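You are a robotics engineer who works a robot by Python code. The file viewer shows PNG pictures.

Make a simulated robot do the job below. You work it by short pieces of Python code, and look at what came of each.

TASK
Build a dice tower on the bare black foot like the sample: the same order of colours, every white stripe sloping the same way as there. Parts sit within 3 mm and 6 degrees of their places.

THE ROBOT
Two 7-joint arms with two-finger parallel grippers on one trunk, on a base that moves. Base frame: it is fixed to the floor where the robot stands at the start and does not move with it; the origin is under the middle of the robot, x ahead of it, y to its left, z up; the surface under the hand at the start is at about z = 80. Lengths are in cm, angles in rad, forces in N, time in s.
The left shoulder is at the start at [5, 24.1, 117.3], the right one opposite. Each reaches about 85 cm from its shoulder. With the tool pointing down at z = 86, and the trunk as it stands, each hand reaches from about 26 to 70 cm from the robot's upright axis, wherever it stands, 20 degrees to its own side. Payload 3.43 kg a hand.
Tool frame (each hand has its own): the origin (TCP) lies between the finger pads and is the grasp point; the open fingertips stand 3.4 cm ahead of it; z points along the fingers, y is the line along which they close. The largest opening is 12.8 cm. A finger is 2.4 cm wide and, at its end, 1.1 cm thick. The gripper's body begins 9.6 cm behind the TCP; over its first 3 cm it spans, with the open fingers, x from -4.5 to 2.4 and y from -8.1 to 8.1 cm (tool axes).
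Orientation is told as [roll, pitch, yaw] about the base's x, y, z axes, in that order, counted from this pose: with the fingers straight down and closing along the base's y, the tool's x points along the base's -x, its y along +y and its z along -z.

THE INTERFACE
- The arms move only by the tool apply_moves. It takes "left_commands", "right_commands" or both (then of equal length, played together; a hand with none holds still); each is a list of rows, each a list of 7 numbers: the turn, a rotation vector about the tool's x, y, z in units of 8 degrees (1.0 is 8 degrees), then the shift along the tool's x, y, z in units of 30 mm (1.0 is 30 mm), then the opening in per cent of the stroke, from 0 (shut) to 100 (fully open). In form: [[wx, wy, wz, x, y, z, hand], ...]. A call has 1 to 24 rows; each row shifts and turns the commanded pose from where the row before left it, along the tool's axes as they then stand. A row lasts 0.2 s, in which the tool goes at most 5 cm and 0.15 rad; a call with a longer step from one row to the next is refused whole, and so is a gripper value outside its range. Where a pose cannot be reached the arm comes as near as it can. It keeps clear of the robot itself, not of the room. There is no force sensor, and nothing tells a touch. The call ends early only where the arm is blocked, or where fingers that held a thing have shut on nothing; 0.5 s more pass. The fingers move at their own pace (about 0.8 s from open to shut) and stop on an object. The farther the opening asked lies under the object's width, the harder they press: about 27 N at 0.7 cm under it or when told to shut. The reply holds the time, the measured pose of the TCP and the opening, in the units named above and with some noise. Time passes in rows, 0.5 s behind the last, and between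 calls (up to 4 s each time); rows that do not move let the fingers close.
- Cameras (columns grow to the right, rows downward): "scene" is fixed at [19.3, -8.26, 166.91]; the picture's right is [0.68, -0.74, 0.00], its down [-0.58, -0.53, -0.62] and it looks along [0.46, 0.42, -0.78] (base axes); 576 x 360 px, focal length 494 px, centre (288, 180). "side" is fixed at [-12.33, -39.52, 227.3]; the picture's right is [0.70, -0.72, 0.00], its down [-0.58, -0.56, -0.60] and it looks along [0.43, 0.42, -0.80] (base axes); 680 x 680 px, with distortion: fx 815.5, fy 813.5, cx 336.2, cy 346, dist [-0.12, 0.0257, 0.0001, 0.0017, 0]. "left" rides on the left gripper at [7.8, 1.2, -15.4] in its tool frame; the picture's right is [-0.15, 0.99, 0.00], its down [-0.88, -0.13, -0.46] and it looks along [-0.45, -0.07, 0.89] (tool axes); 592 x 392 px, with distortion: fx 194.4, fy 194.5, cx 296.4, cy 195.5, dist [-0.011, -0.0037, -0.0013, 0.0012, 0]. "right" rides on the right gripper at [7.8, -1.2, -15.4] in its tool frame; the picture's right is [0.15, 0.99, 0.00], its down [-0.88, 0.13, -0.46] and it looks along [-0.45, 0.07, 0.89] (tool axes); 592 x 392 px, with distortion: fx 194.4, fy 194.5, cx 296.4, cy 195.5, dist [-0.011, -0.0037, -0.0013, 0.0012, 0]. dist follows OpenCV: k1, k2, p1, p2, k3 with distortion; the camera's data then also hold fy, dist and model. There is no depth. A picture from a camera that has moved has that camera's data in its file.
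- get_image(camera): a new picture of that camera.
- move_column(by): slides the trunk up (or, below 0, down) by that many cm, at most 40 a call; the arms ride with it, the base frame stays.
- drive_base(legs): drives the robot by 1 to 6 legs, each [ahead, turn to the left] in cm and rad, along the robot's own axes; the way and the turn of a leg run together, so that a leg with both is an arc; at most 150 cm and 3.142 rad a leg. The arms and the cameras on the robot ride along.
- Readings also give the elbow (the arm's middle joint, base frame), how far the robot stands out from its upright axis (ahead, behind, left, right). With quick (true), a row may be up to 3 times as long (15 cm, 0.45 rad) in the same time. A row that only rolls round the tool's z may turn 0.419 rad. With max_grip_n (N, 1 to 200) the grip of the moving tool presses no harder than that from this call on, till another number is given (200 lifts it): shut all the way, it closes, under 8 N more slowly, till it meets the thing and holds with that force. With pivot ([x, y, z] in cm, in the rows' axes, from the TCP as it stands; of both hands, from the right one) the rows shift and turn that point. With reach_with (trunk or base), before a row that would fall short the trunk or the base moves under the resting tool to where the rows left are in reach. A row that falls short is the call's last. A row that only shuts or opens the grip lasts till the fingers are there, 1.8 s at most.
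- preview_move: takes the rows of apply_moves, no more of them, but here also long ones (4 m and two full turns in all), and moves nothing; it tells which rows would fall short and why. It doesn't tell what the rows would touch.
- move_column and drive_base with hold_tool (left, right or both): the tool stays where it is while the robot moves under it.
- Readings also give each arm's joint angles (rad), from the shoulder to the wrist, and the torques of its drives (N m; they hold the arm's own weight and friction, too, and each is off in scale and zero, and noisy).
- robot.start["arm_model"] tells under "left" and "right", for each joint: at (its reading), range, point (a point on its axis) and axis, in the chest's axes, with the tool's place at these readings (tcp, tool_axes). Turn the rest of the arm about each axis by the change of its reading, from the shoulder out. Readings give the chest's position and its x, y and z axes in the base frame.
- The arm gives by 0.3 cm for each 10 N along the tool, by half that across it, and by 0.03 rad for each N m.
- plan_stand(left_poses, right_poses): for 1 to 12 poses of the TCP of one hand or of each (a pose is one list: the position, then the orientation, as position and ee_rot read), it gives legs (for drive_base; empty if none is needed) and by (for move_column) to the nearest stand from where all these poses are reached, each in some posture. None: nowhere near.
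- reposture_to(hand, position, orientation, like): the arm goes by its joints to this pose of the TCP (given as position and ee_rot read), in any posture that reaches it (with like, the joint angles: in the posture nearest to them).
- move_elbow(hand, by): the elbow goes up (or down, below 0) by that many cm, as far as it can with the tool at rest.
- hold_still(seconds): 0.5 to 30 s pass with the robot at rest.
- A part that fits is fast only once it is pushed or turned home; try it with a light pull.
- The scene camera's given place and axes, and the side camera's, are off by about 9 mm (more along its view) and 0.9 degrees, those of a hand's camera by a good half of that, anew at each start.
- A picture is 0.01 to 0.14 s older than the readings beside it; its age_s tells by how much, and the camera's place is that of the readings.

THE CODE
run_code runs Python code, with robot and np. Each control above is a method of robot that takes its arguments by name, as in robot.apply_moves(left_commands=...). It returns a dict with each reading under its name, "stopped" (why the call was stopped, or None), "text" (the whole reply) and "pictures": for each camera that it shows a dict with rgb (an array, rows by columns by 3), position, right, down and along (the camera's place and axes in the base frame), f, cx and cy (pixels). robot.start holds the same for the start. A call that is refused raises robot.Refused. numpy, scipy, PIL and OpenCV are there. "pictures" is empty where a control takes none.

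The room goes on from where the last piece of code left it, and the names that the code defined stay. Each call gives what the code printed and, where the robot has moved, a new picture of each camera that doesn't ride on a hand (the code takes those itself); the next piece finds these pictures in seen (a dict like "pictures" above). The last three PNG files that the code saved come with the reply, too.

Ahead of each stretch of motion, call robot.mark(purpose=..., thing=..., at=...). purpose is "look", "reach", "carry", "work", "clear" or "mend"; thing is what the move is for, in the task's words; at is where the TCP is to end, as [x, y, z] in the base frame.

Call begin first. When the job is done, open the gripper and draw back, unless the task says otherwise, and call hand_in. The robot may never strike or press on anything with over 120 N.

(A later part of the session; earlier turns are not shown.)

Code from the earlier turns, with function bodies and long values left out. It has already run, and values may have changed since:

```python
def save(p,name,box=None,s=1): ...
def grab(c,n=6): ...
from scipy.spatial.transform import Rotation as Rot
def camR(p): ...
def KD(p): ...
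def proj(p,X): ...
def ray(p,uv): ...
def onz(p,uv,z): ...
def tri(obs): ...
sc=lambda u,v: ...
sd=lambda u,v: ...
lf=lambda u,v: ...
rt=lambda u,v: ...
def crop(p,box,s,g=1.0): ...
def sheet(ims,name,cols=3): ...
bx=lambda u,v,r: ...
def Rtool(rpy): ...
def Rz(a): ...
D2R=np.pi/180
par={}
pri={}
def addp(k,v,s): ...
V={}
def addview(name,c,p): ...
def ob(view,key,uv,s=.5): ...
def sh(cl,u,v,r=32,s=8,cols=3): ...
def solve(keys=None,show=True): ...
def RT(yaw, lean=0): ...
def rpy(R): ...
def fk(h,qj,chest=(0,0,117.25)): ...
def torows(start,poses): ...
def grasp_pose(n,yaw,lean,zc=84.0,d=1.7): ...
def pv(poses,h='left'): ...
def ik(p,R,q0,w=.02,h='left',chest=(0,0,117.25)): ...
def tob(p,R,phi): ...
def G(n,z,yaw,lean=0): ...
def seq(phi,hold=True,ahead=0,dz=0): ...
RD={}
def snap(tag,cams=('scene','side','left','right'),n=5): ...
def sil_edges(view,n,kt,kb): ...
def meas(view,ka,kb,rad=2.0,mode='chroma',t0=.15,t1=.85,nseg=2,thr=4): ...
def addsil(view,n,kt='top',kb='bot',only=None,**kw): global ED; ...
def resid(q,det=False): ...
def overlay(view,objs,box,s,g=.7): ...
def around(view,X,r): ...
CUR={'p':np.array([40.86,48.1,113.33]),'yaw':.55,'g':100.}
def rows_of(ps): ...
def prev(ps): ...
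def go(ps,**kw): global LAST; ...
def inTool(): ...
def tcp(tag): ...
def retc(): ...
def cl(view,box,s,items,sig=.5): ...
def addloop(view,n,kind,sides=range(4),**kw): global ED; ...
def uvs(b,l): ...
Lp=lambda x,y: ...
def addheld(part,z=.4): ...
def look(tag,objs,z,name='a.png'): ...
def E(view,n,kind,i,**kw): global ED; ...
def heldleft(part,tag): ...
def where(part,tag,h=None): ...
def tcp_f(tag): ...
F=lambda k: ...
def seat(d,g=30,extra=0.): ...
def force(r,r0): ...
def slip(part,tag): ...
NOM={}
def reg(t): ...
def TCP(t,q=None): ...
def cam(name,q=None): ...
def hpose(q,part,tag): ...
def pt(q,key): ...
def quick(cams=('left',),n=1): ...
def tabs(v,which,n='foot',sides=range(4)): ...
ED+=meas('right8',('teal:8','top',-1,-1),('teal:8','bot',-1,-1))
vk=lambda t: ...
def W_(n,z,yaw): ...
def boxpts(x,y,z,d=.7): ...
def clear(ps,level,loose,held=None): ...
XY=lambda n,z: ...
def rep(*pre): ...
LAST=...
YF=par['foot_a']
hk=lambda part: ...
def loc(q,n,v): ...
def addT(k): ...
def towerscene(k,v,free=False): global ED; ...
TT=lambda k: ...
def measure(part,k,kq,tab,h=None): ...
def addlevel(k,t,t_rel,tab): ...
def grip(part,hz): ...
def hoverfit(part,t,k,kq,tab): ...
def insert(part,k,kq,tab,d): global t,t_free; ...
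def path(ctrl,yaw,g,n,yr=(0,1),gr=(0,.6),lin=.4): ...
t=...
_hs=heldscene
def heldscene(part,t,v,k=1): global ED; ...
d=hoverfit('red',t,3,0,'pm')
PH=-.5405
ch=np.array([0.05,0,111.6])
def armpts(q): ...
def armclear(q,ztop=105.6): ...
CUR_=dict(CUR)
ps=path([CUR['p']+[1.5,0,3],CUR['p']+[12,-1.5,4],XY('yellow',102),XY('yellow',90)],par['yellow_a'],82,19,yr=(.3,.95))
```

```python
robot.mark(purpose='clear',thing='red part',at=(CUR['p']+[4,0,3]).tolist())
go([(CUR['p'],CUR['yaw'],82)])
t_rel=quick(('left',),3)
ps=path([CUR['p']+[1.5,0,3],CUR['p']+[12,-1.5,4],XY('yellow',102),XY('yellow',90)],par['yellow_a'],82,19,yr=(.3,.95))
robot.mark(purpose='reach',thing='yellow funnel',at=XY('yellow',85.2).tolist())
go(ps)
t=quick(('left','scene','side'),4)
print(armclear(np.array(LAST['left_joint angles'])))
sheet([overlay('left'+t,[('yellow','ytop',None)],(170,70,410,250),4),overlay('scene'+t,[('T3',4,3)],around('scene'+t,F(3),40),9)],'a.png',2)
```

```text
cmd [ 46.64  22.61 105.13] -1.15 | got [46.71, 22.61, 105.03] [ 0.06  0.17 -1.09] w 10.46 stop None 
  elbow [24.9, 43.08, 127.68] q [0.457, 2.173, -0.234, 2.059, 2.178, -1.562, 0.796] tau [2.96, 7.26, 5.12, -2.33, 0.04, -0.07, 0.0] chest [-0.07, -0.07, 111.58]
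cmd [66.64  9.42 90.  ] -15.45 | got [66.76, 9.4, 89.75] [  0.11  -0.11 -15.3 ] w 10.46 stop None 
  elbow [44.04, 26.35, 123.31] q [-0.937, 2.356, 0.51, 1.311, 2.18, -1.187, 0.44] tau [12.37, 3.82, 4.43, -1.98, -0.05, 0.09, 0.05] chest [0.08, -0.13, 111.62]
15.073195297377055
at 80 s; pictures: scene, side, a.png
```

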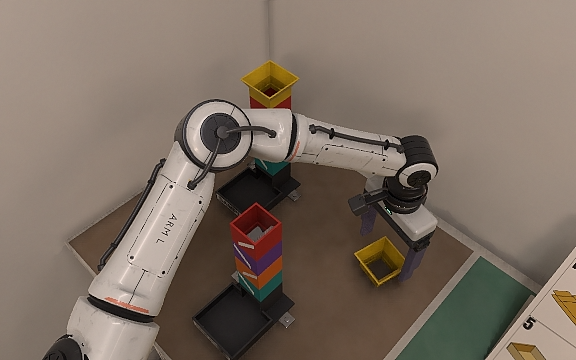

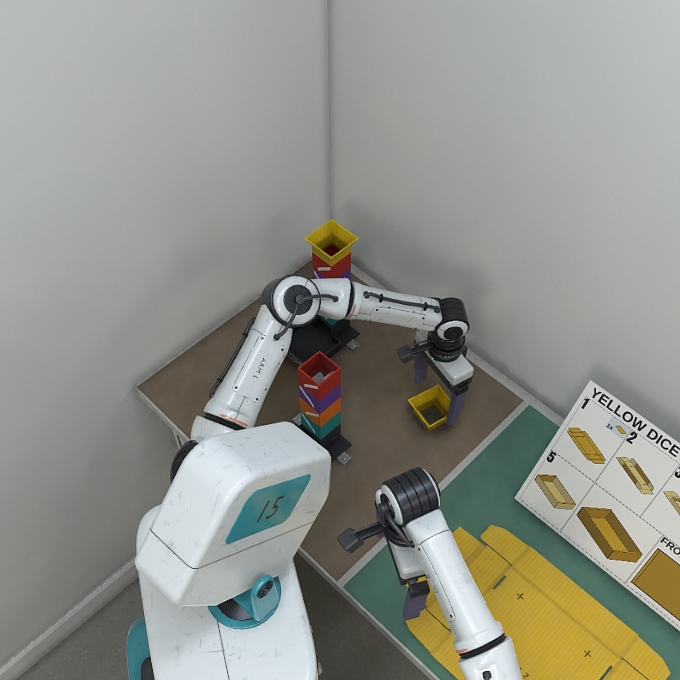

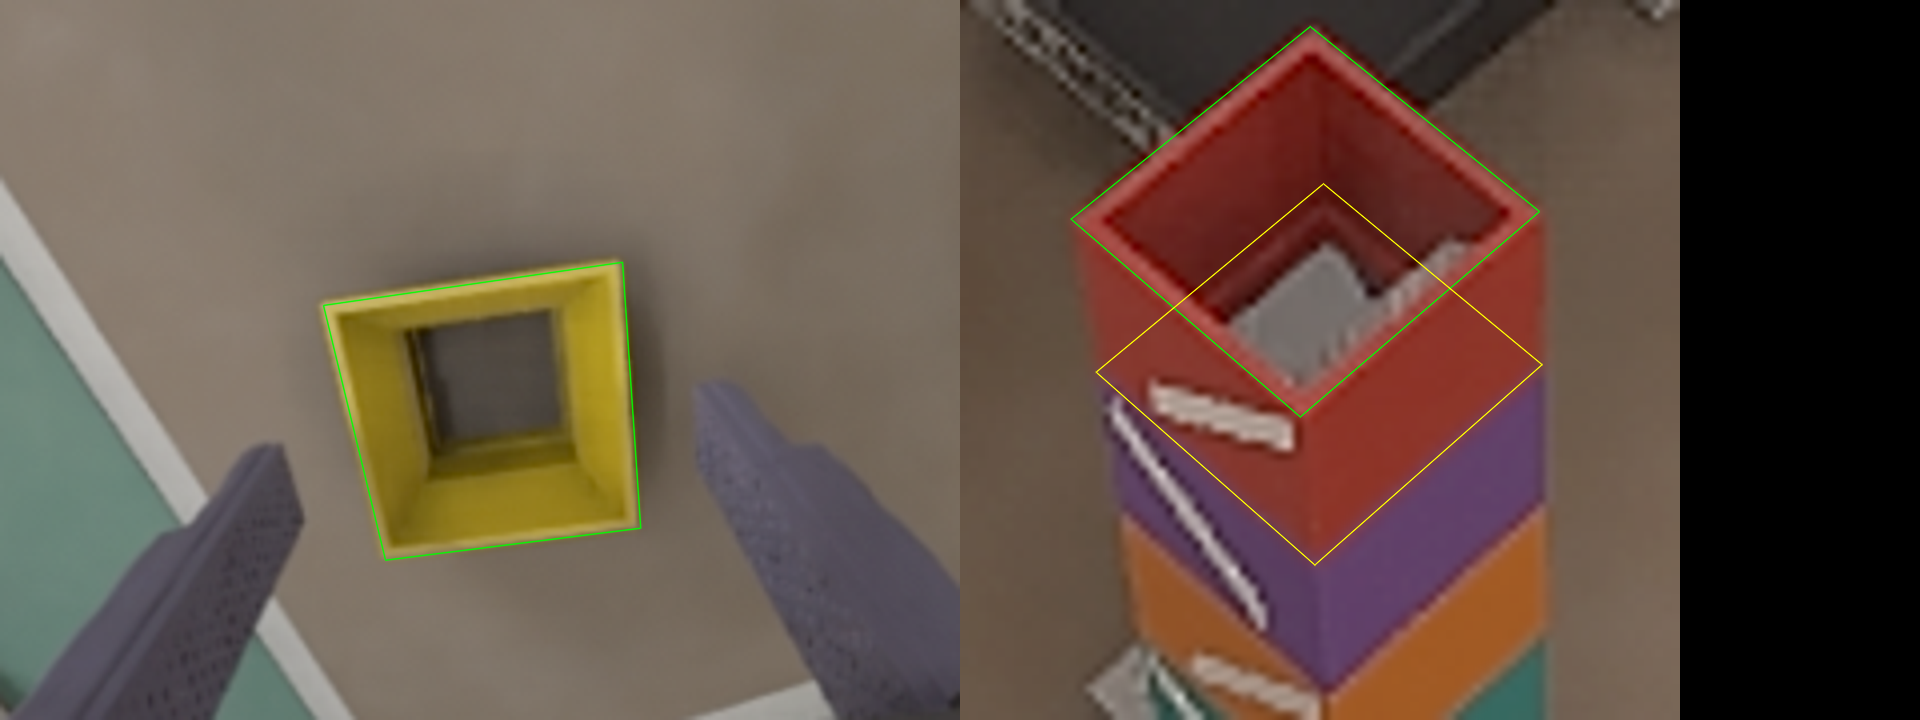

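```python
addT(4);par['T4_dz']=-.2;pri['T4_dz']=(-.2,.15)
for it in range(2):
    for c in('scene','side'): towerscene(4,c+t,True)
    v='left'+t_rel;addloop(v,'T4','i4',mode='lum',rad=1.5);addloop(v,'T4',4,[0,1,3]);tabs(v,'pm');addloop('left'+t,'yellow','ytop')
    solve([f'T4_{a}' for a in('x','y','a','dz')]+vk(t_rel)+vk(t),False)
rep('T4')
go(path([XY('yellow',85.4)-[.05,0,0]],CUR['yaw']-.1,82,5))
t=quick(('left','scene'),3);print(armclear(np.array(LAST['left_joint angles'])))
n0=len(ED);addloop('left'+t,'yellow','ytop',rad=2.5);print(len(ED)-n0)
if len(ED)-n0>=7 and CUR['p'][2]<86:
    solve(vk(t),False);t_pre=t
    go([(CUR['p'],CUR['yaw'],48)],max_grip_n=14)
    t=quick(('left','scene'),3);hz=par['zt']+par['sp']+par['Hy']-TCP(t_pre)[0][2];addheld('yellow',hz);pri['hyellow_z']=(hz,.08)
    for it in range(2): addloop('left'+t,'yellow:'+t,'ytop');solve(hk('yellow'),False)
    rep('hyellow')
    sheet([overlay('left'+t,[('yellow:'+t,'ytop','ybot')],(220,120,360,260),5),overlay('scene'+t,[('yellow:'+t,'ytop','ybot')],around('scene'+t,XY('yellow',84),40),9)],'a.png',2)
```

```text
{'T4_x': 46.7, 'T4_y': 22.53, 'T4_a': -0.89, 'T4_dz': -0.16}
cmd [66.59  9.42 85.4 ] -15.55 | got [66.75, 9.44, 85.3] [  0.23  -0.06 -15.24] w 10.46 stop None 
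  elbow [44.89, 25.96, 121.53] q [-1.031, 2.354, 0.508, 1.312, 2.161, -1.093, 0.449] tau [12.13, 4.2, 4.51, -1.37, -0.06, 0.07, 0.08] chest [0.09, -0.13, 111.62]
12.512539472377423
8
cmd [66.59  9.42 85.4 ] -15.55 | got [66.74, 9.42, 85.3] [  0.06  -0.11 -15.47] w 7.69 stop None 
  elbow [44.89, 25.96, 121.53] q [-1.031, 2.354, 0.51, 1.314, 2.161, -1.093, 0.447] tau [11.92, 4.0, 4.43, -1.98, 0.02, -0.06, 0.01] chest [0.08, -0.13, 111.62]
{'hyellow_x': -0.11, 'hyellow_y': -0.0, 'hyellow_z': -0.64, 'hyellow_wx': 0.01, 'hyellow_wy': -0.1, 'hyellow_wz': 0.06}
at 83 s; pictures: scene, side, a.png
```

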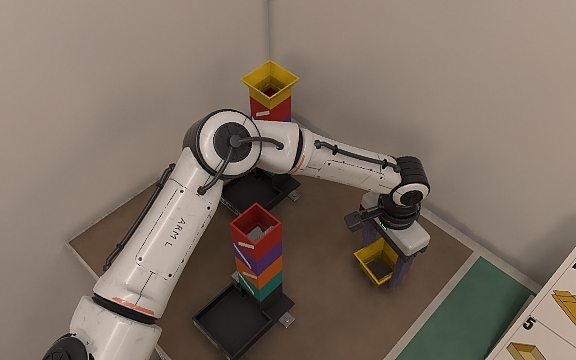

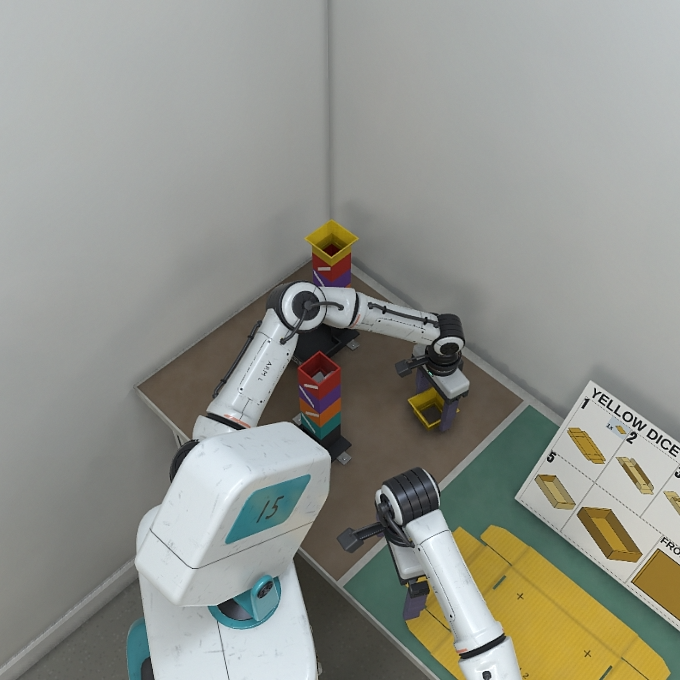

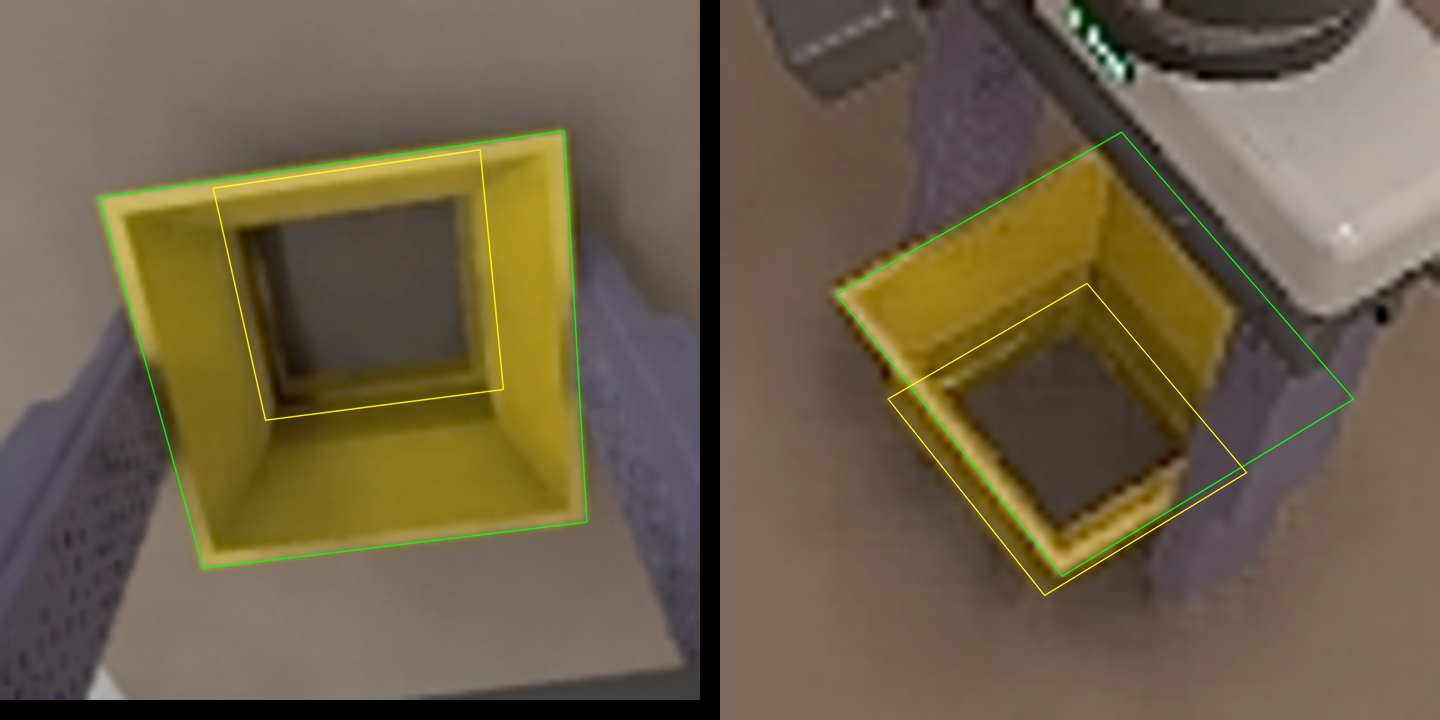

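```python
tg=TT(4)+[0,0,4.6+2.8]-Rz(YF*D2R)@[par['hyellow_x'],0,0]-[.06,0,0]
ps=path([CUR['p']+[0,0,7],CUR['p']+[-1,.5,27],tg+[4,-2.5,2.2],tg],YF,48,21,yr=(.25,.9))
if clear(ps,4,[],(3.9,5.3))>1.5:
    robot.mark(purpose='carry',thing='yellow funnel onto the red part',at=(TT(4)+[0,0,4.6]).tolist())
    go(ps)
    t=quick(('left','scene','side'),4)
    def looky(t): sheet([overlay('left'+t,[('yellow:'+t,'ytop',None),('T4',4,'i4')],(220,110,360,250),5)]+[overlay(c+t,[('yellow:'+t,'ytop','ybot'),('T4',4,None)],around(c+t,F(4.5),45),8) for c in('scene','side')],'a.png',2)
    looky(t)
```

```text
{'tower': 1.9, 'samp': 16.9, 'wall': 33.2} max step 3.1 max turn 1.4
cmd [ 46.75  22.53 112.96] -1.05 | got [46.82, 22.36, 112.79] [ 0.    0.   -1.15] w 7.69 stop None 
  elbow [26.11, 42.61, 128.43] q [0.386, 2.157, 0.04, 1.881, 2.25, -1.803, 0.806] tau [3.56, 7.61, 4.79, -2.17, 0.08, -0.14, 0.01] chest [0.08, -0.13, 111.58]
at 87 s; pictures: scene, side, a.png
```

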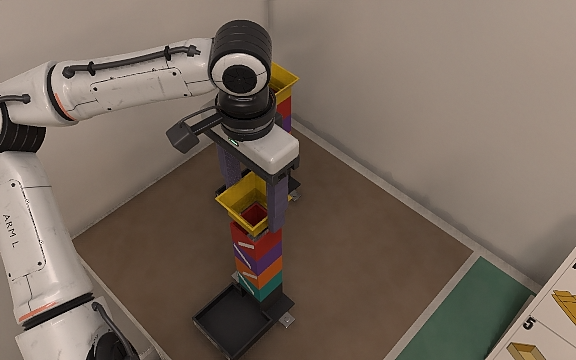

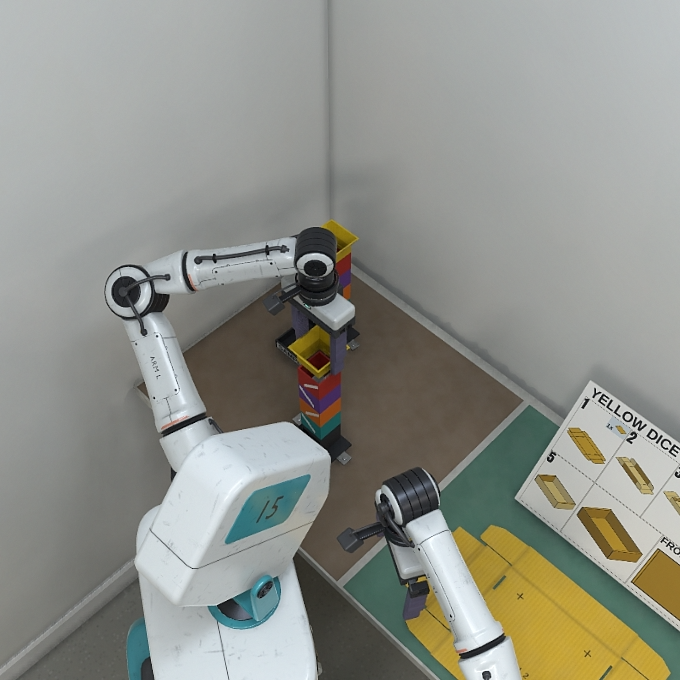

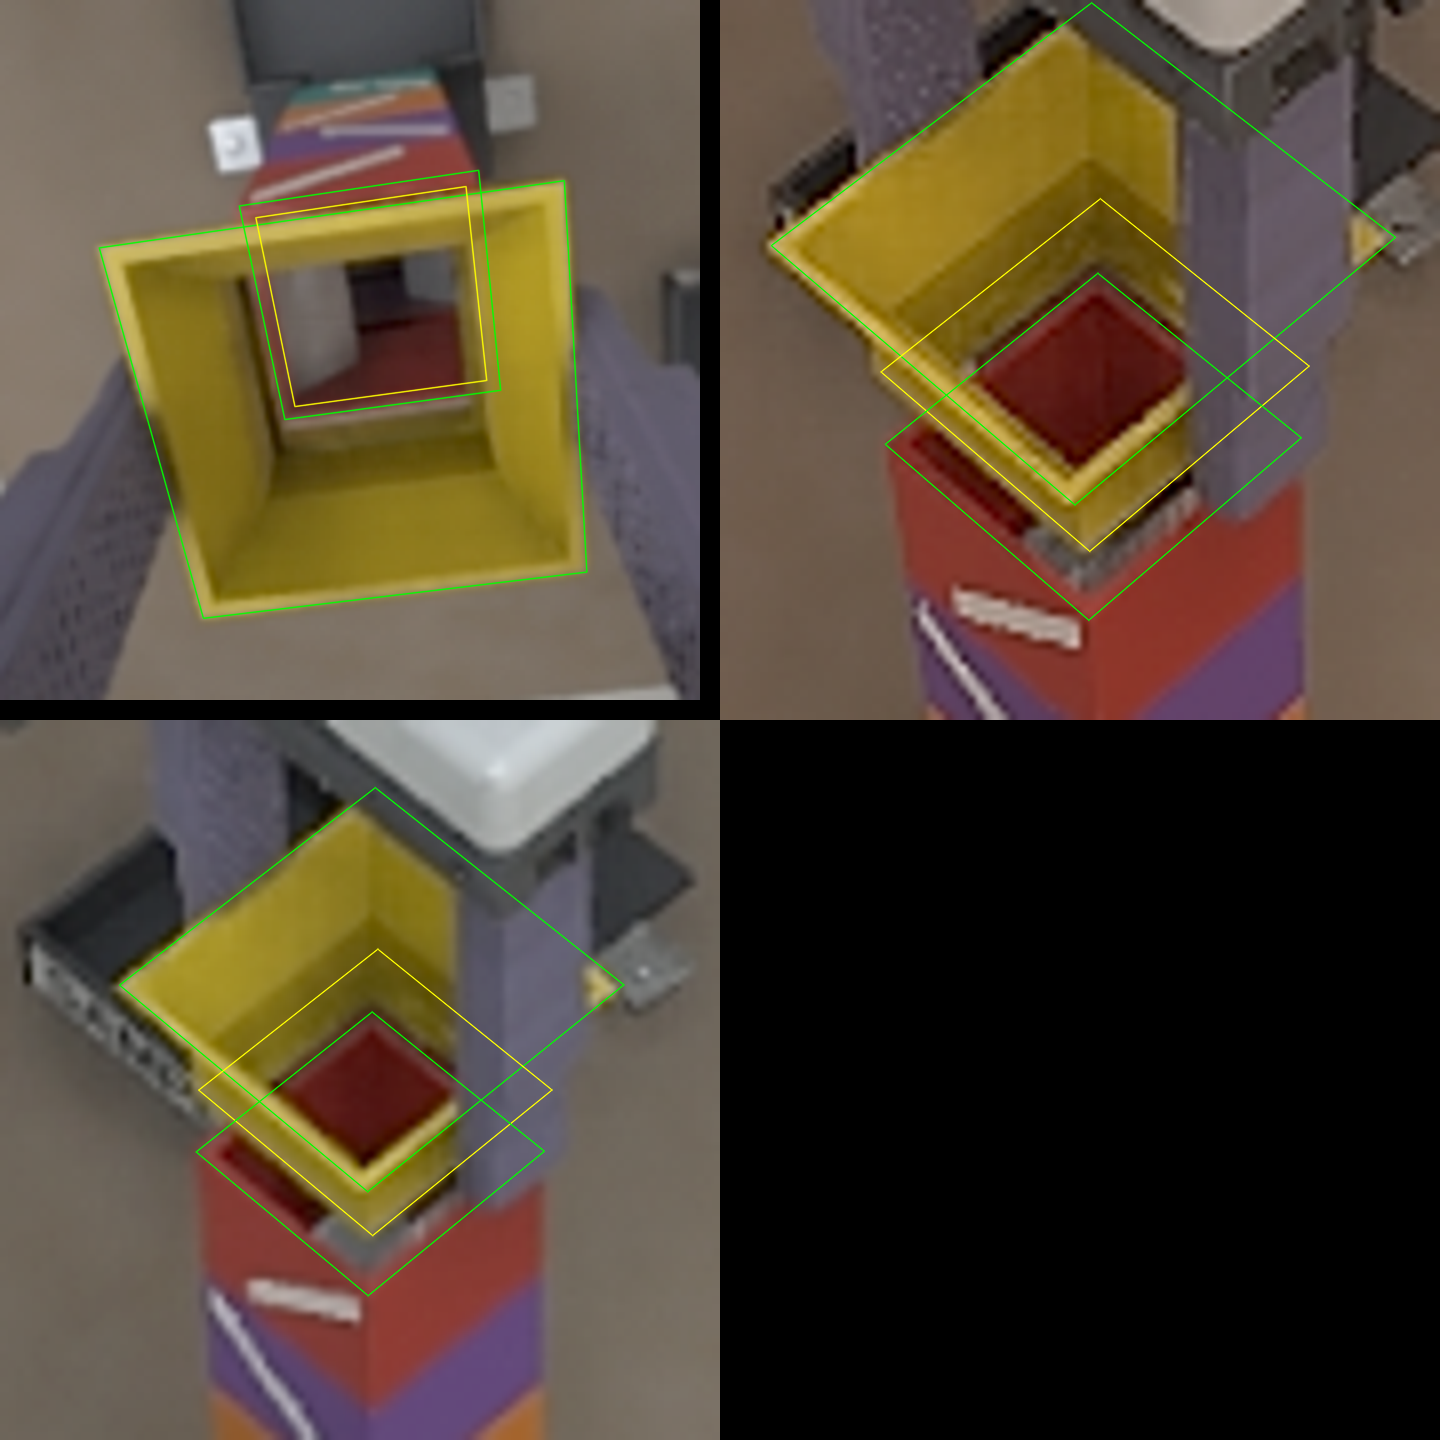

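```python
def yfit(t,free=False):
    global ED
    n='yellow:'+t
    for it in range(3):
        ED=[e for e in ED if e[0] not in('left'+t,'scene'+t,'side'+t)]
        for c in('scene','side'):
            v=c+t;E(v,n,'ytop',3,rad=1.8,t0=.05,t1=.8);E(v,n,'ytop',2,mode='lum',rad=1.2,t0=.1,t1=.9);E(v,n,'ytop',1,mode='lum',rad=1.2,t0=.72,t1=.95,nseg=1)
            E(v,n,'ybot',2,rad=1.5,t0=.1,t1=.7,mode='lum');E(v,n,'ybot',1,rad=1.5,t0=.6,t1=.9,nseg=1,mode='lum')
        v='left'+t;addloop(v,n,'ytop');tabs(v,'pm');addloop(v,'T4',3,[2],t0=.05,t1=.25,nseg=1)
        ED+=meas(v,('T4',4,-1,-1),('T4',3,-1,-1),t0=.5,t1=.9,nseg=1)+meas(v,('T4',4,-1,1),('T4',3,-1,1),t0=.5,t1=.9,nseg=1)
        if free: addloop(v,'T4','i4',[0],mode='lum',rad=1.5,t0=.2,t1=.8)
        solve(vk(t)+(hk('yellow') if free else []),False)
    p,R=hpose(par,'yellow',t);d=TT(4)-(p+R@[0,0,-par['Hy']]);print(t,'to go',d,'rpy',Rot.from_matrix(R).as_euler('xyz')/D2R,'tcp',TCP(t)[0],NOM[t][0]);return d
d=yfit(t,True);rep('hyellow')
if np.abs(d[:2]).max()<.25:
    go(path([CUR['p']+d*[.5,.5,1]+[0,0,1.2]],CUR['yaw'],48,3))
    t=quick(('left','scene','side'),3);d=yfit(t);t_free=t;looky(t)
```

```text
40 to go [ 0.09  0.18 -2.55] rpy [-0.13  0.18 -1.2 ] tcp [ 46.74  22.36 112.7 ] [ 46.8   22.3  112.79]
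{'hyellow_x': -0.12, 'hyellow_y': -0.0, 'hyellow_z': -0.63, 'hyellow_wx': -0.13, 'hyellow_wy': 0.24, 'hyellow_wz': -0.05}
cmd [ 46.79  22.62 111.61] -1.05 | got [46.77, 22.45, 111.5] [ 0.    0.06 -1.15] w 7.69 stop None 
  elbow [26.34, 42.92, 127.28] q [0.407, 2.133, 0.005, 1.911, 2.224, -1.785, 0.815] tau [3.76, 7.43, 4.61, -1.84, 0.01, 0.07, 0.06] chest [0.08, -0.13, 111.58]
41 to go [-0.03  0.01 -1.27] rpy [-0.07  0.21 -1.29] tcp [ 46.86  22.53 111.42] [ 46.84  22.47 111.48]
at 88 s; pictures: scene, side, a.png
```

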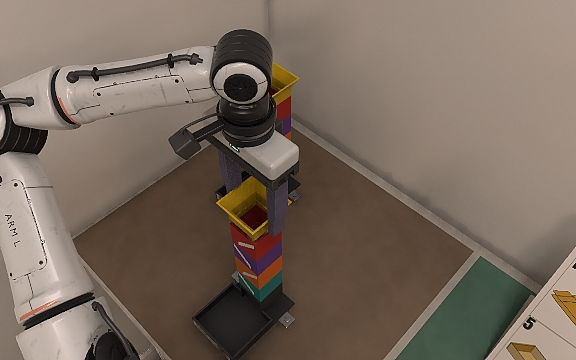

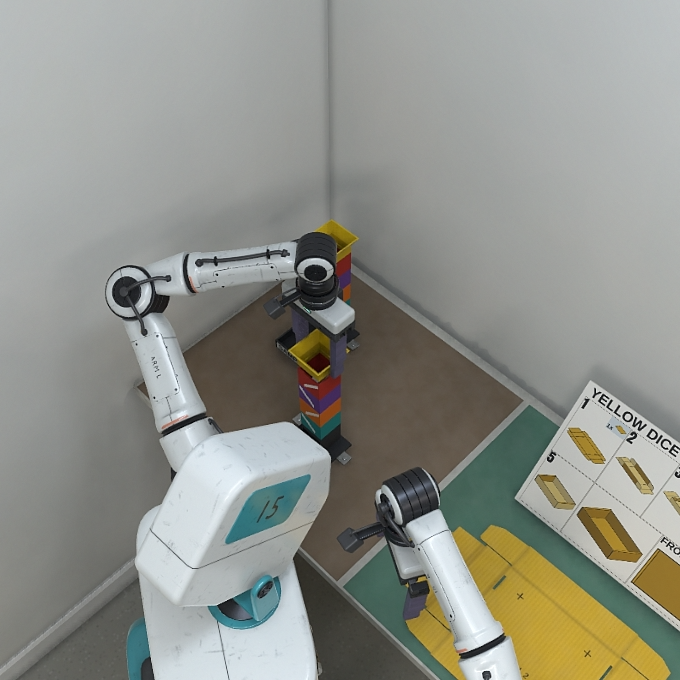

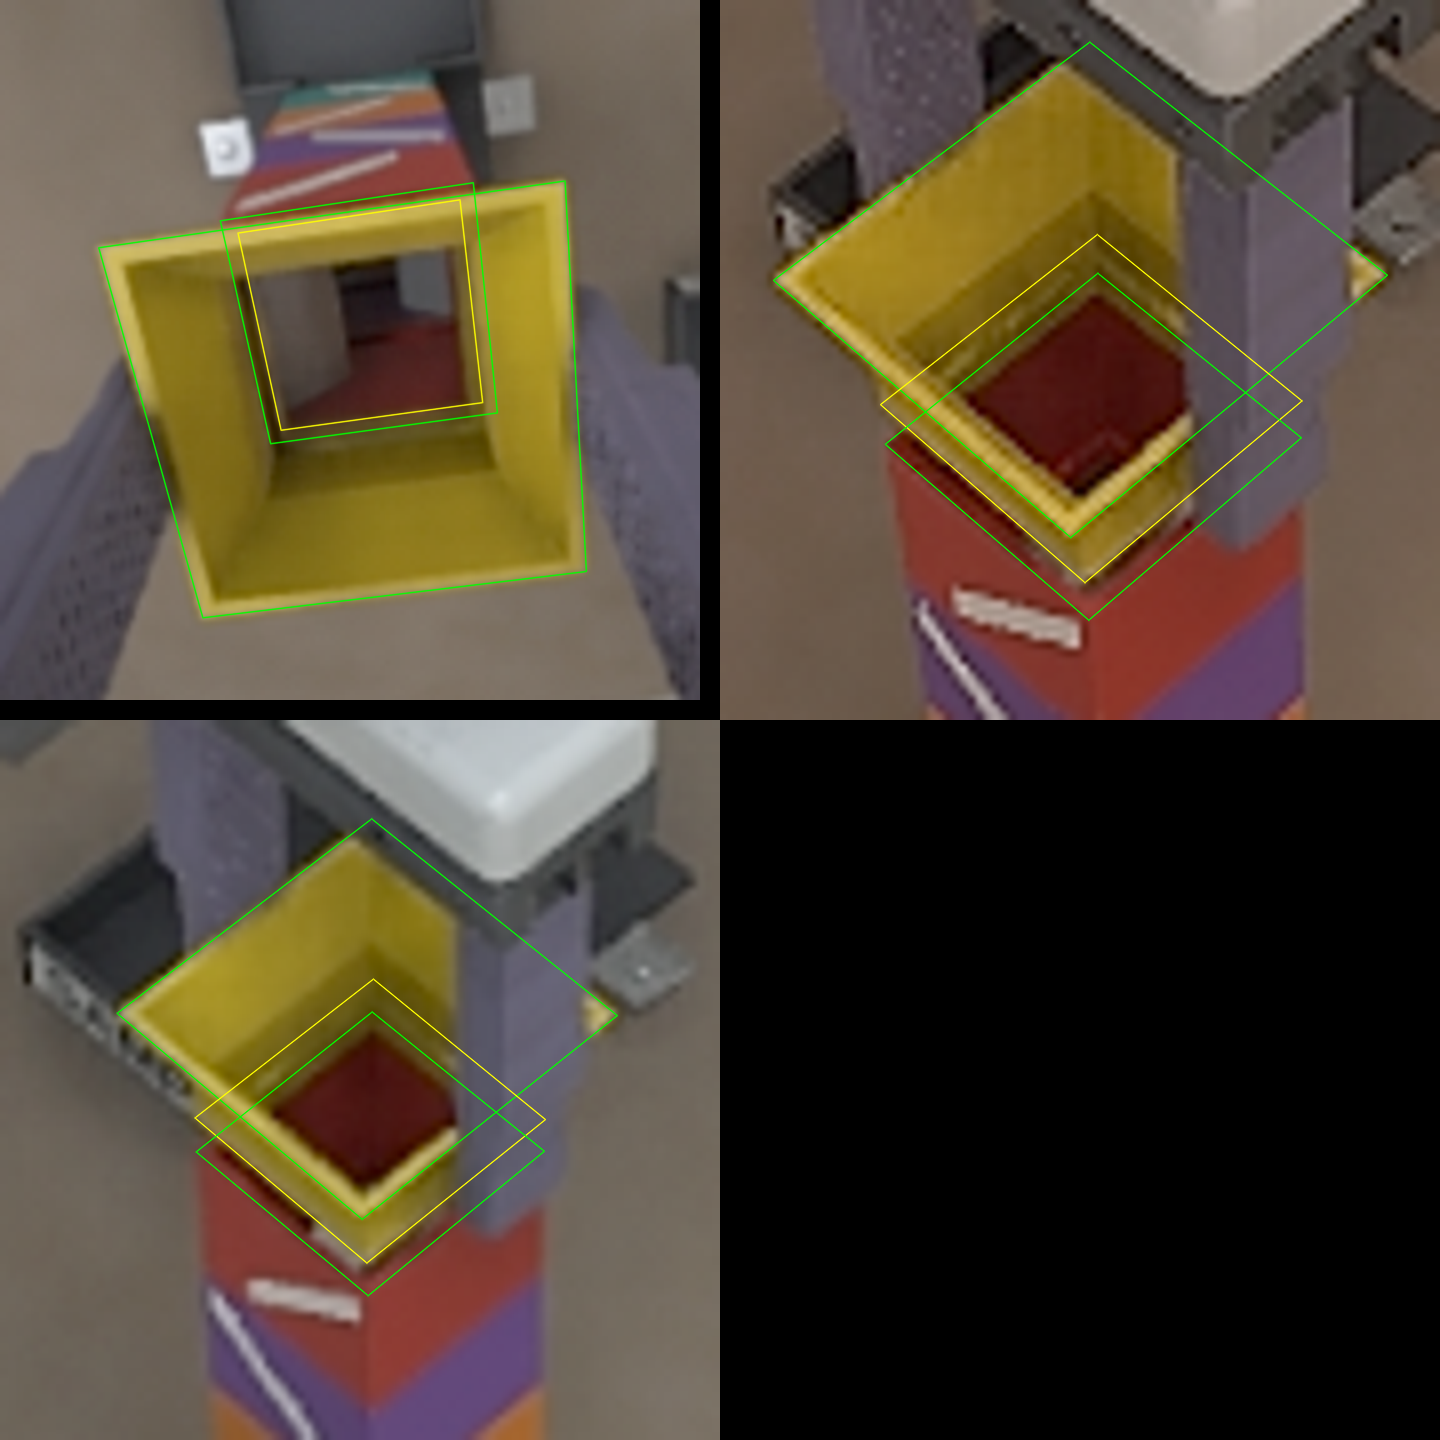

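```python
seat(d,g=48,extra=.22)
t=quick(('left','scene','side'),3);d=yfit(t);print(force(LAST,RD[t_free]));looky(t)
```

```text
cmd [ 46.77  22.62 110.13] -1.05 | got [46.9, 22.58, 110.15] [ 0.11  0.   -1.15] w 7.69 stop None 
  elbow [26.38, 43.44, 126.97] q [0.424, 2.112, -0.028, 1.944, 2.199, -1.765, 0.829] tau [3.3, 7.18, 3.9, -1.42, 0.0, 0.17, 0.08] chest [0.07, -0.13, 111.58]
42 to go [-0.04  0.01  0.07] rpy [-0.01  0.17 -1.22] tcp [ 46.87  22.52 110.09] [ 46.9   22.53 110.13]
[ 0.03  0.24 -2.28]
at 90 s; pictures: scene, side, a.png
```

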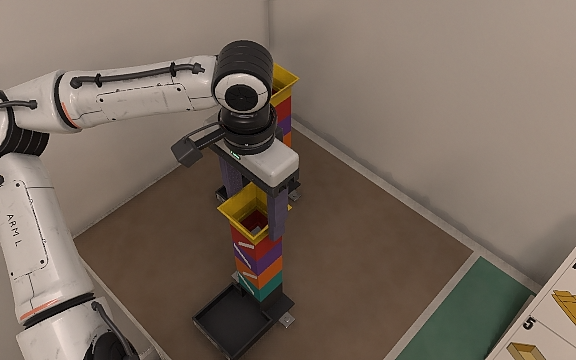

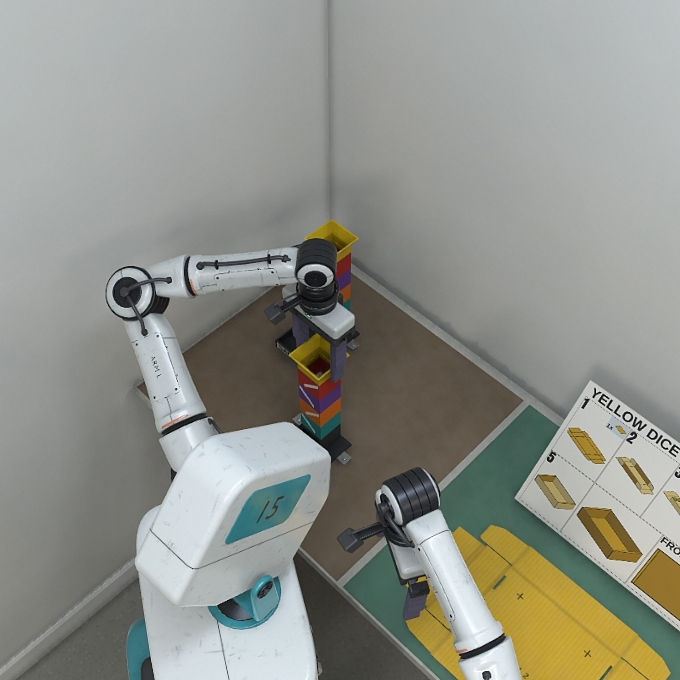

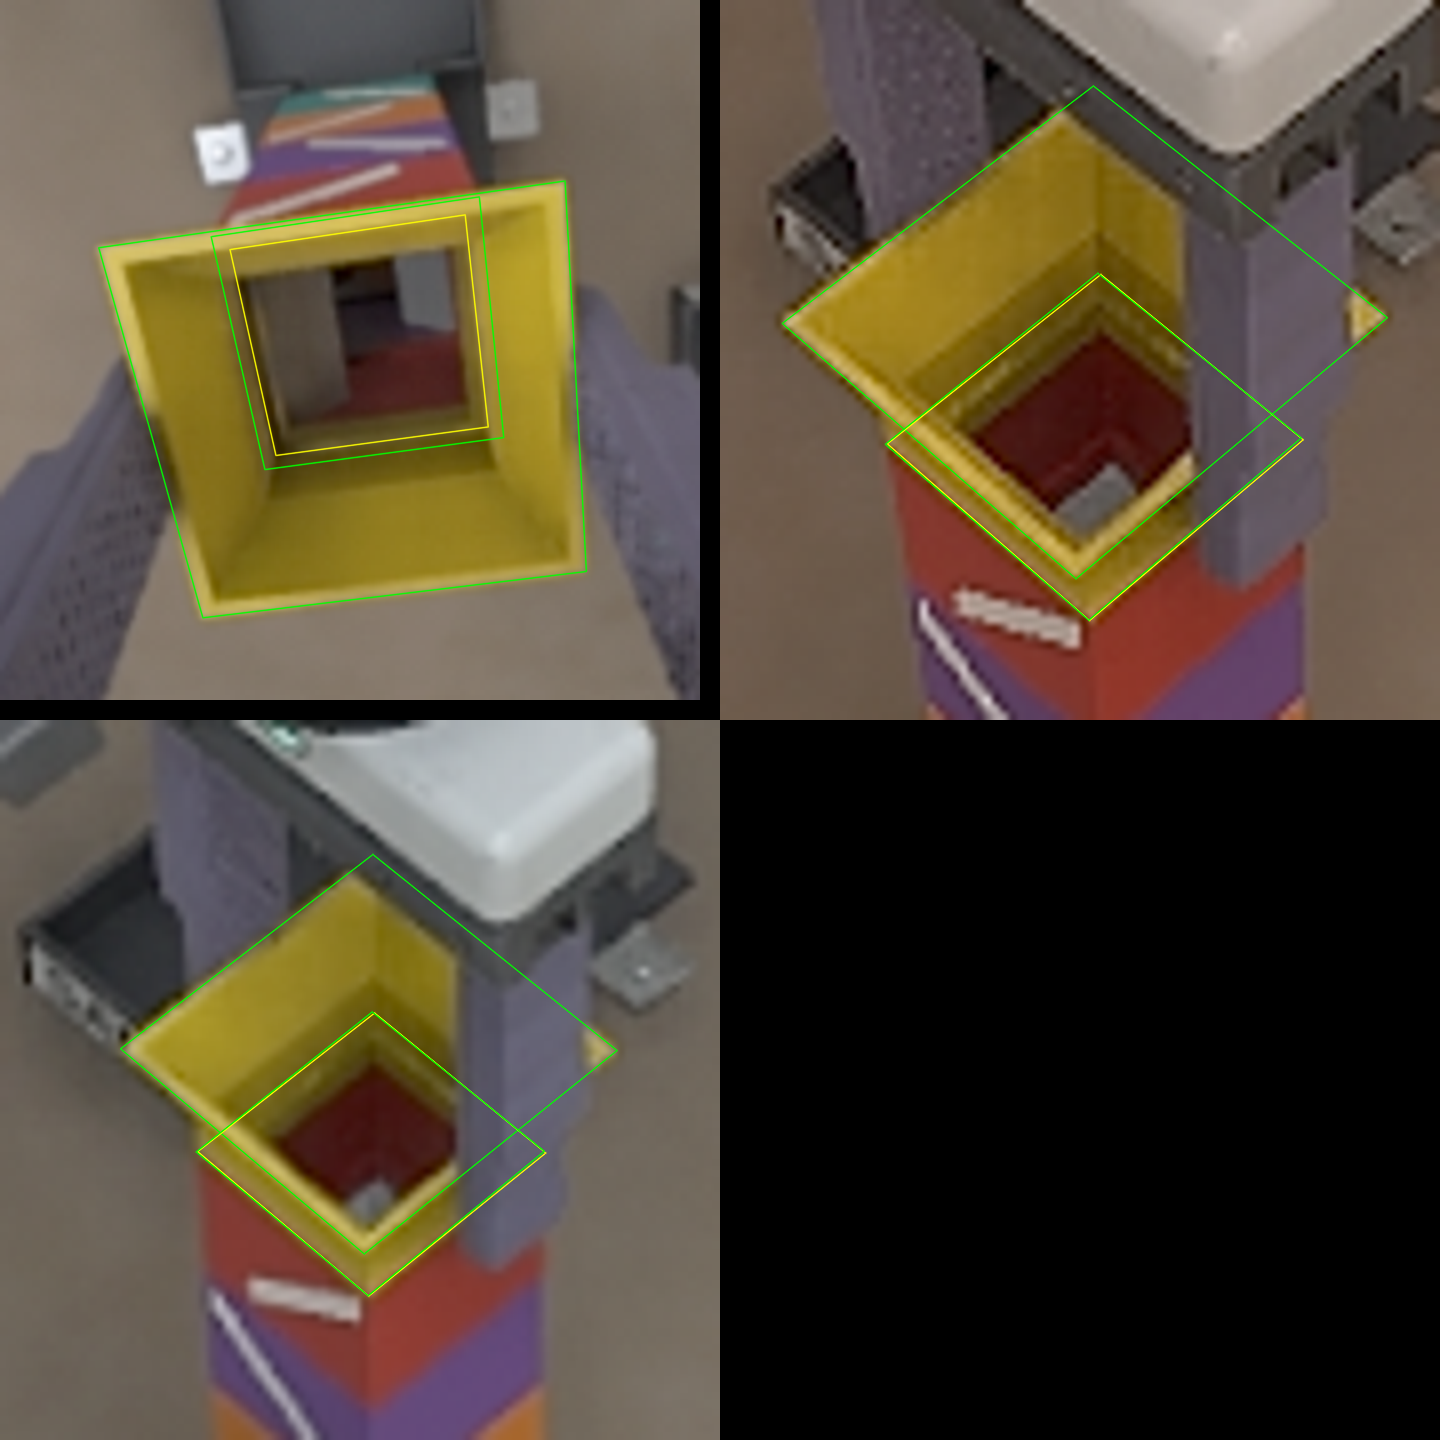

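```python
end=np.array([41.5,42,116.])
robot.mark(purpose='clear',thing='yellow funnel and the finished tower',at=end.tolist())
go([(CUR['p'],CUR['yaw'],90)])
ps=path([CUR['p']+[0,0,3.5],CUR['p']+[-.5,.3,6.5],[43,34,116.5],end],CUR['yaw'],100,13,gr=(.3,.6))
if clear(ps,4.8,[])>1.5: go(ps)
t=quick(('left','scene','side','right'),5)
sheet([crop(V['scene'+t],(180,50,330,360),4,.75),crop(V['side'+t],(255,205,405,515),4,.75)],'a.png',2)
save(V['left'+t],'b.png',(0,0,450,300),3)
```

```text
cmd [ 46.77  22.62 110.13] -1.05 | got [46.86, 22.52, 110.02] [ 0.23 -0.11 -1.2 ] w 11.5 stop None 
  elbow [26.38, 43.44, 126.97] q [0.426, 2.11, -0.031, 1.948, 2.197, -1.763, 0.831] tau [3.5, 7.3, 4.92, -1.92, 0.02, 0.0, -0.01] chest [0.08, -0.13, 111.57]
{'tower': 2.8, 'samp': 18.4, 'wall': 12.8} max step 2.7 max turn 0.0
cmd [ 41.5  42.  116. ] -1.05 | got [41.46, 41.73, 115.81] [ 0.23 -0.11 -1.09] w 12.79 stop None 
  elbow [14.65, 45.23, 126.35] q [0.902, 2.367, -0.543, 1.662, 2.121, -1.988, 0.182] tau [-1.55, 6.61, 5.43, -1.77, -0.03, -0.04, 0.04] chest [-0.11, 0.01, 111.79]
at 93 s; pictures: scene, side, a.png, b.png
```

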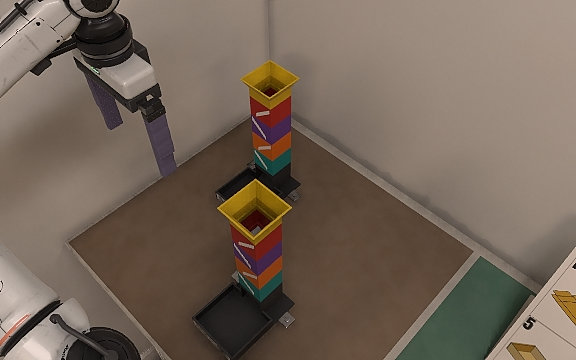

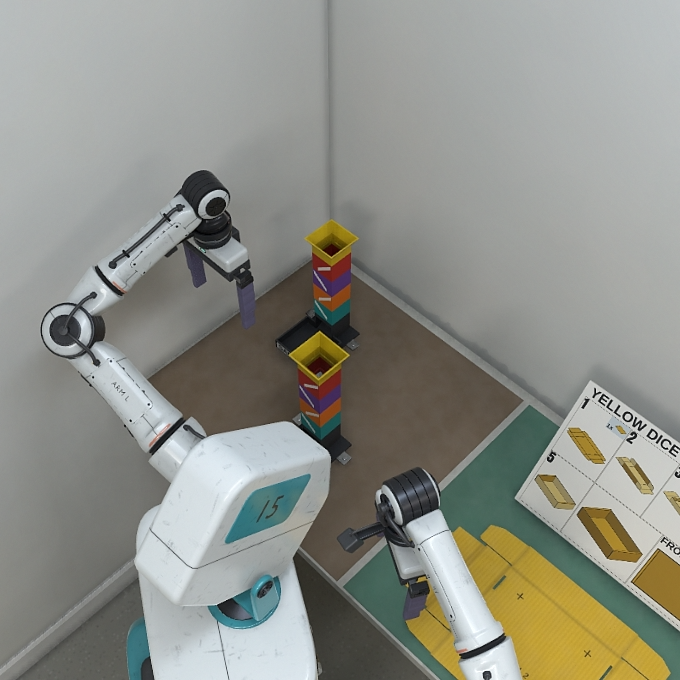

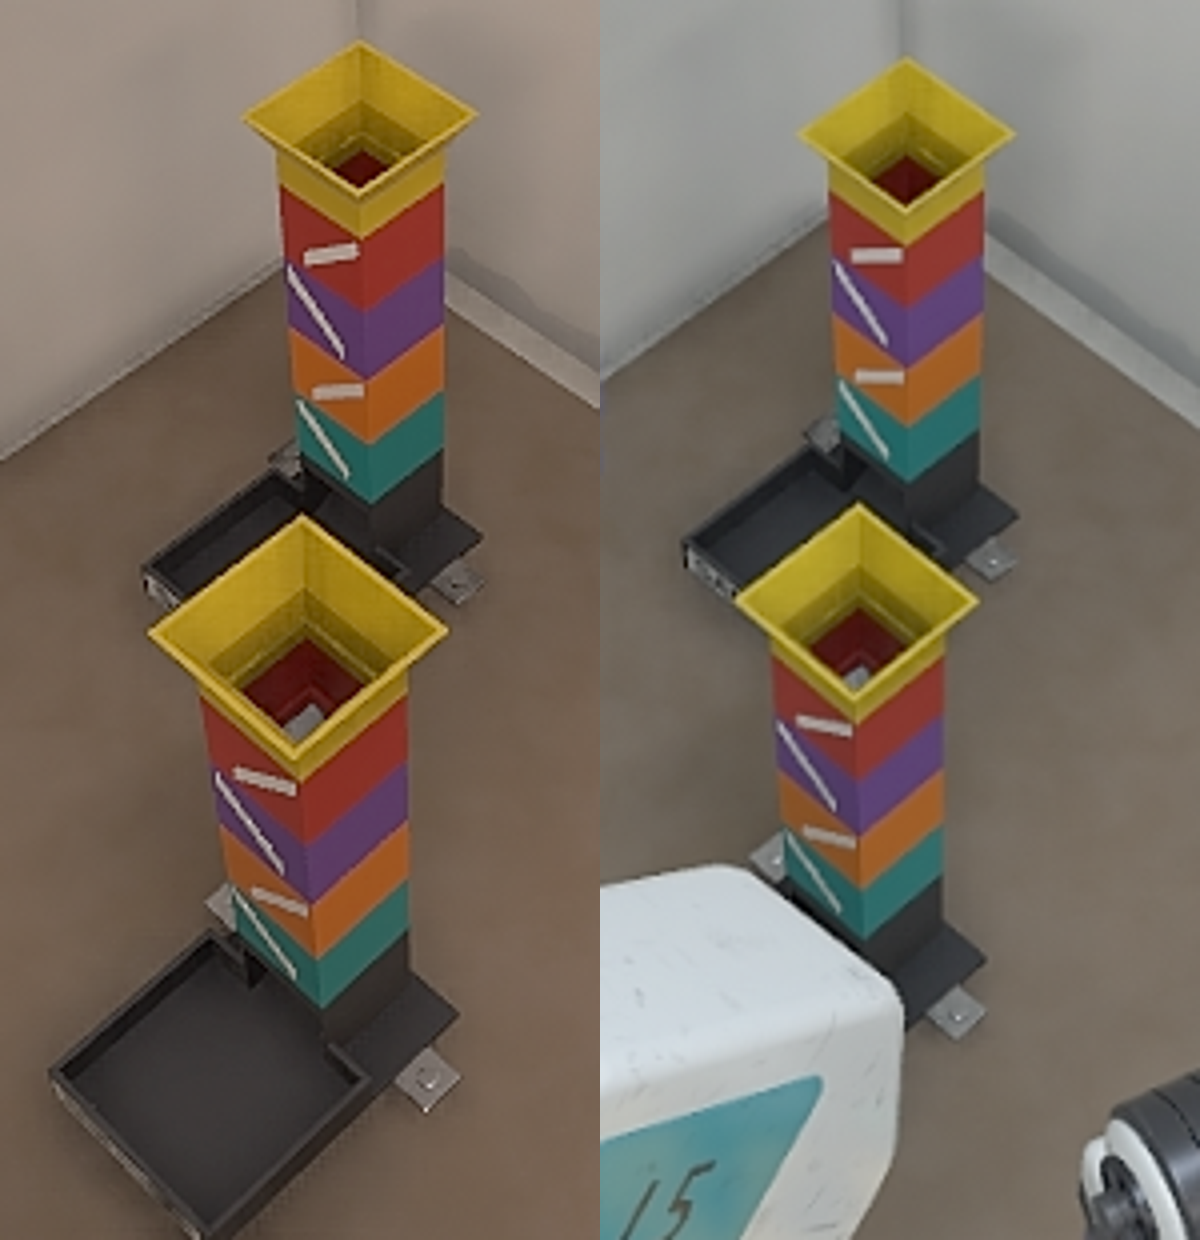

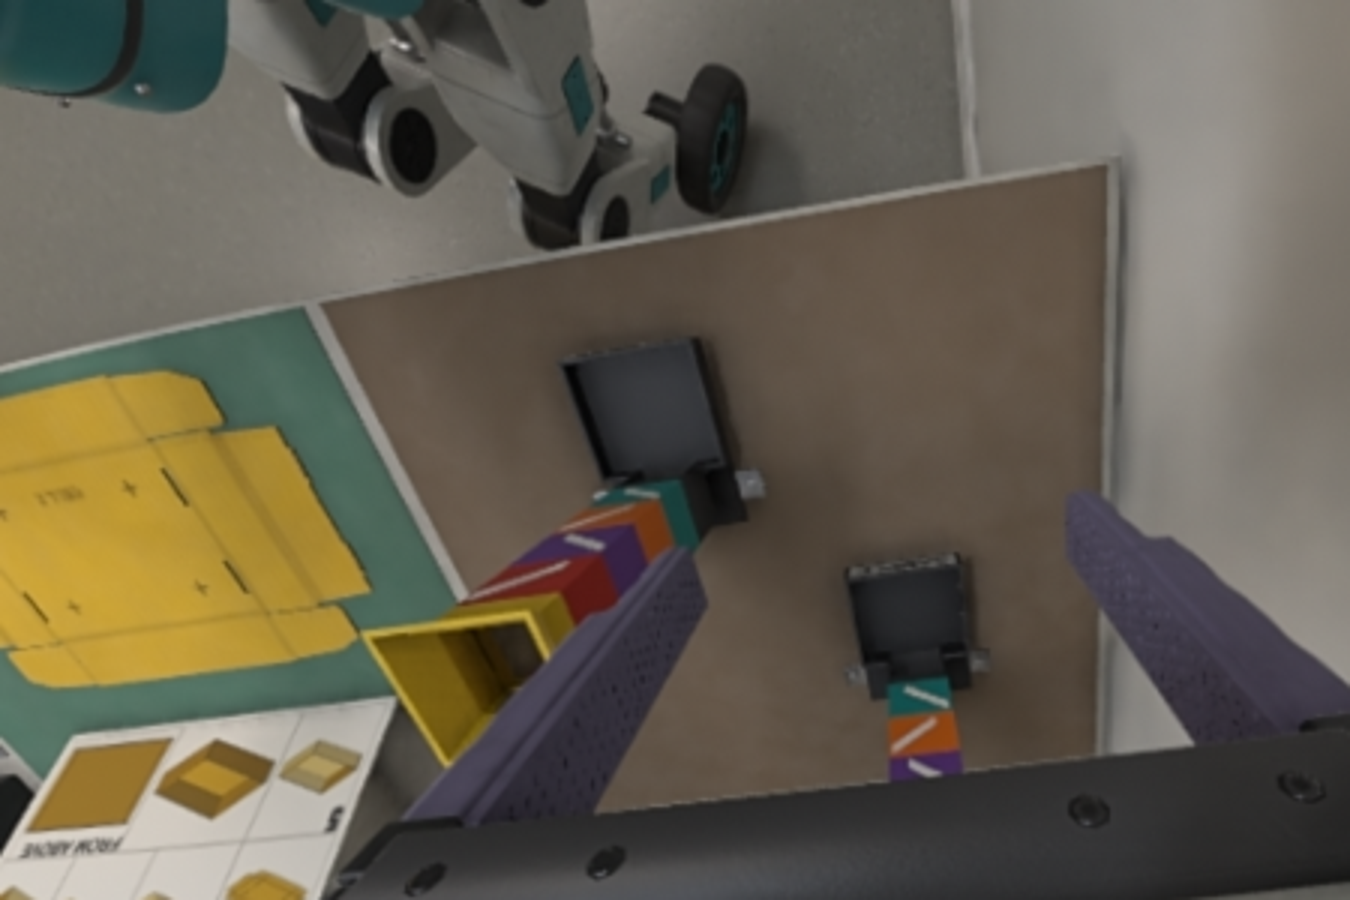

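```python
addT(5);pri['T5_dz']=(0,.6);pri['T5_x']=(par['foot_x'],.5);pri['T5_y']=(par['foot_y'],.5);par['T5_dz']=-.15
for a,v_,s in[('x',par['samp_x'],.03),('y',par['samp_y'],.03),('a',par['samp_a'],1),('dz',0,.6)]: addp('S_'+a,v_,s)
for it in range(3):
    for c in('scene','side'):
        for n in('T5','S'): addloop(c+t,n,'ytop',[0,3]);addloop(c+t,n,4,[1,2])
    addloop('left'+t,'T5','ytop',[1]);addloop('left'+t,'T5',4,[2]);tabs('left'+t,'p');addloop('left'+t,'T1',1,[2]);addloop('left'+t,'T2',2,[2])
    solve([f'{n}_{a}' for n in('T5','S') for a in('x','y','a','dz')]+vk(t),False)
for k in range(1,6): print(k,'offset mm',np.round([10*(par[f'T{k}_{a}']-par['foot_'+a]) for a in 'xy'],1),'deg',round(par[f'T{k}_a']-par['foot_a'],1))
print('height built - sample, mm',round(10*(par['T5_dz']-par['S_dz']),1))
sheet([crop(V['scene1'],(230,50,320,190),6),crop(V['scene'+t],(230,50,320,190),6)],'a.png',2)
```

```text
1 offset mm [0.3 0.6] deg 0.2
2 offset mm [0.  0.4] deg 0.1
3 offset mm [0.3 0.8] deg 0.1
4 offset mm [0.6 0.5] deg 0.1
5 offset mm [ 0.5 -0.3] deg -0.3
height built - sample, mm 0.1
at 93 s; pictures: a.png
```

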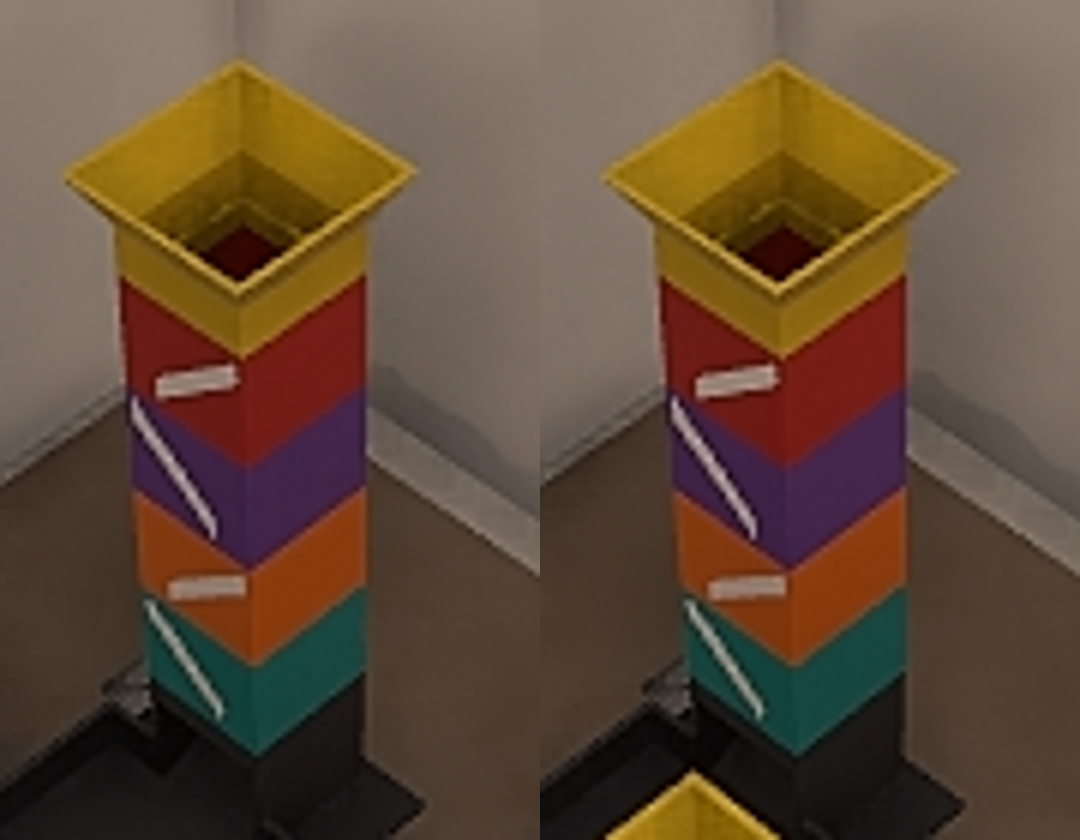

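Request:
hand_in()

```text
Handed in.
```

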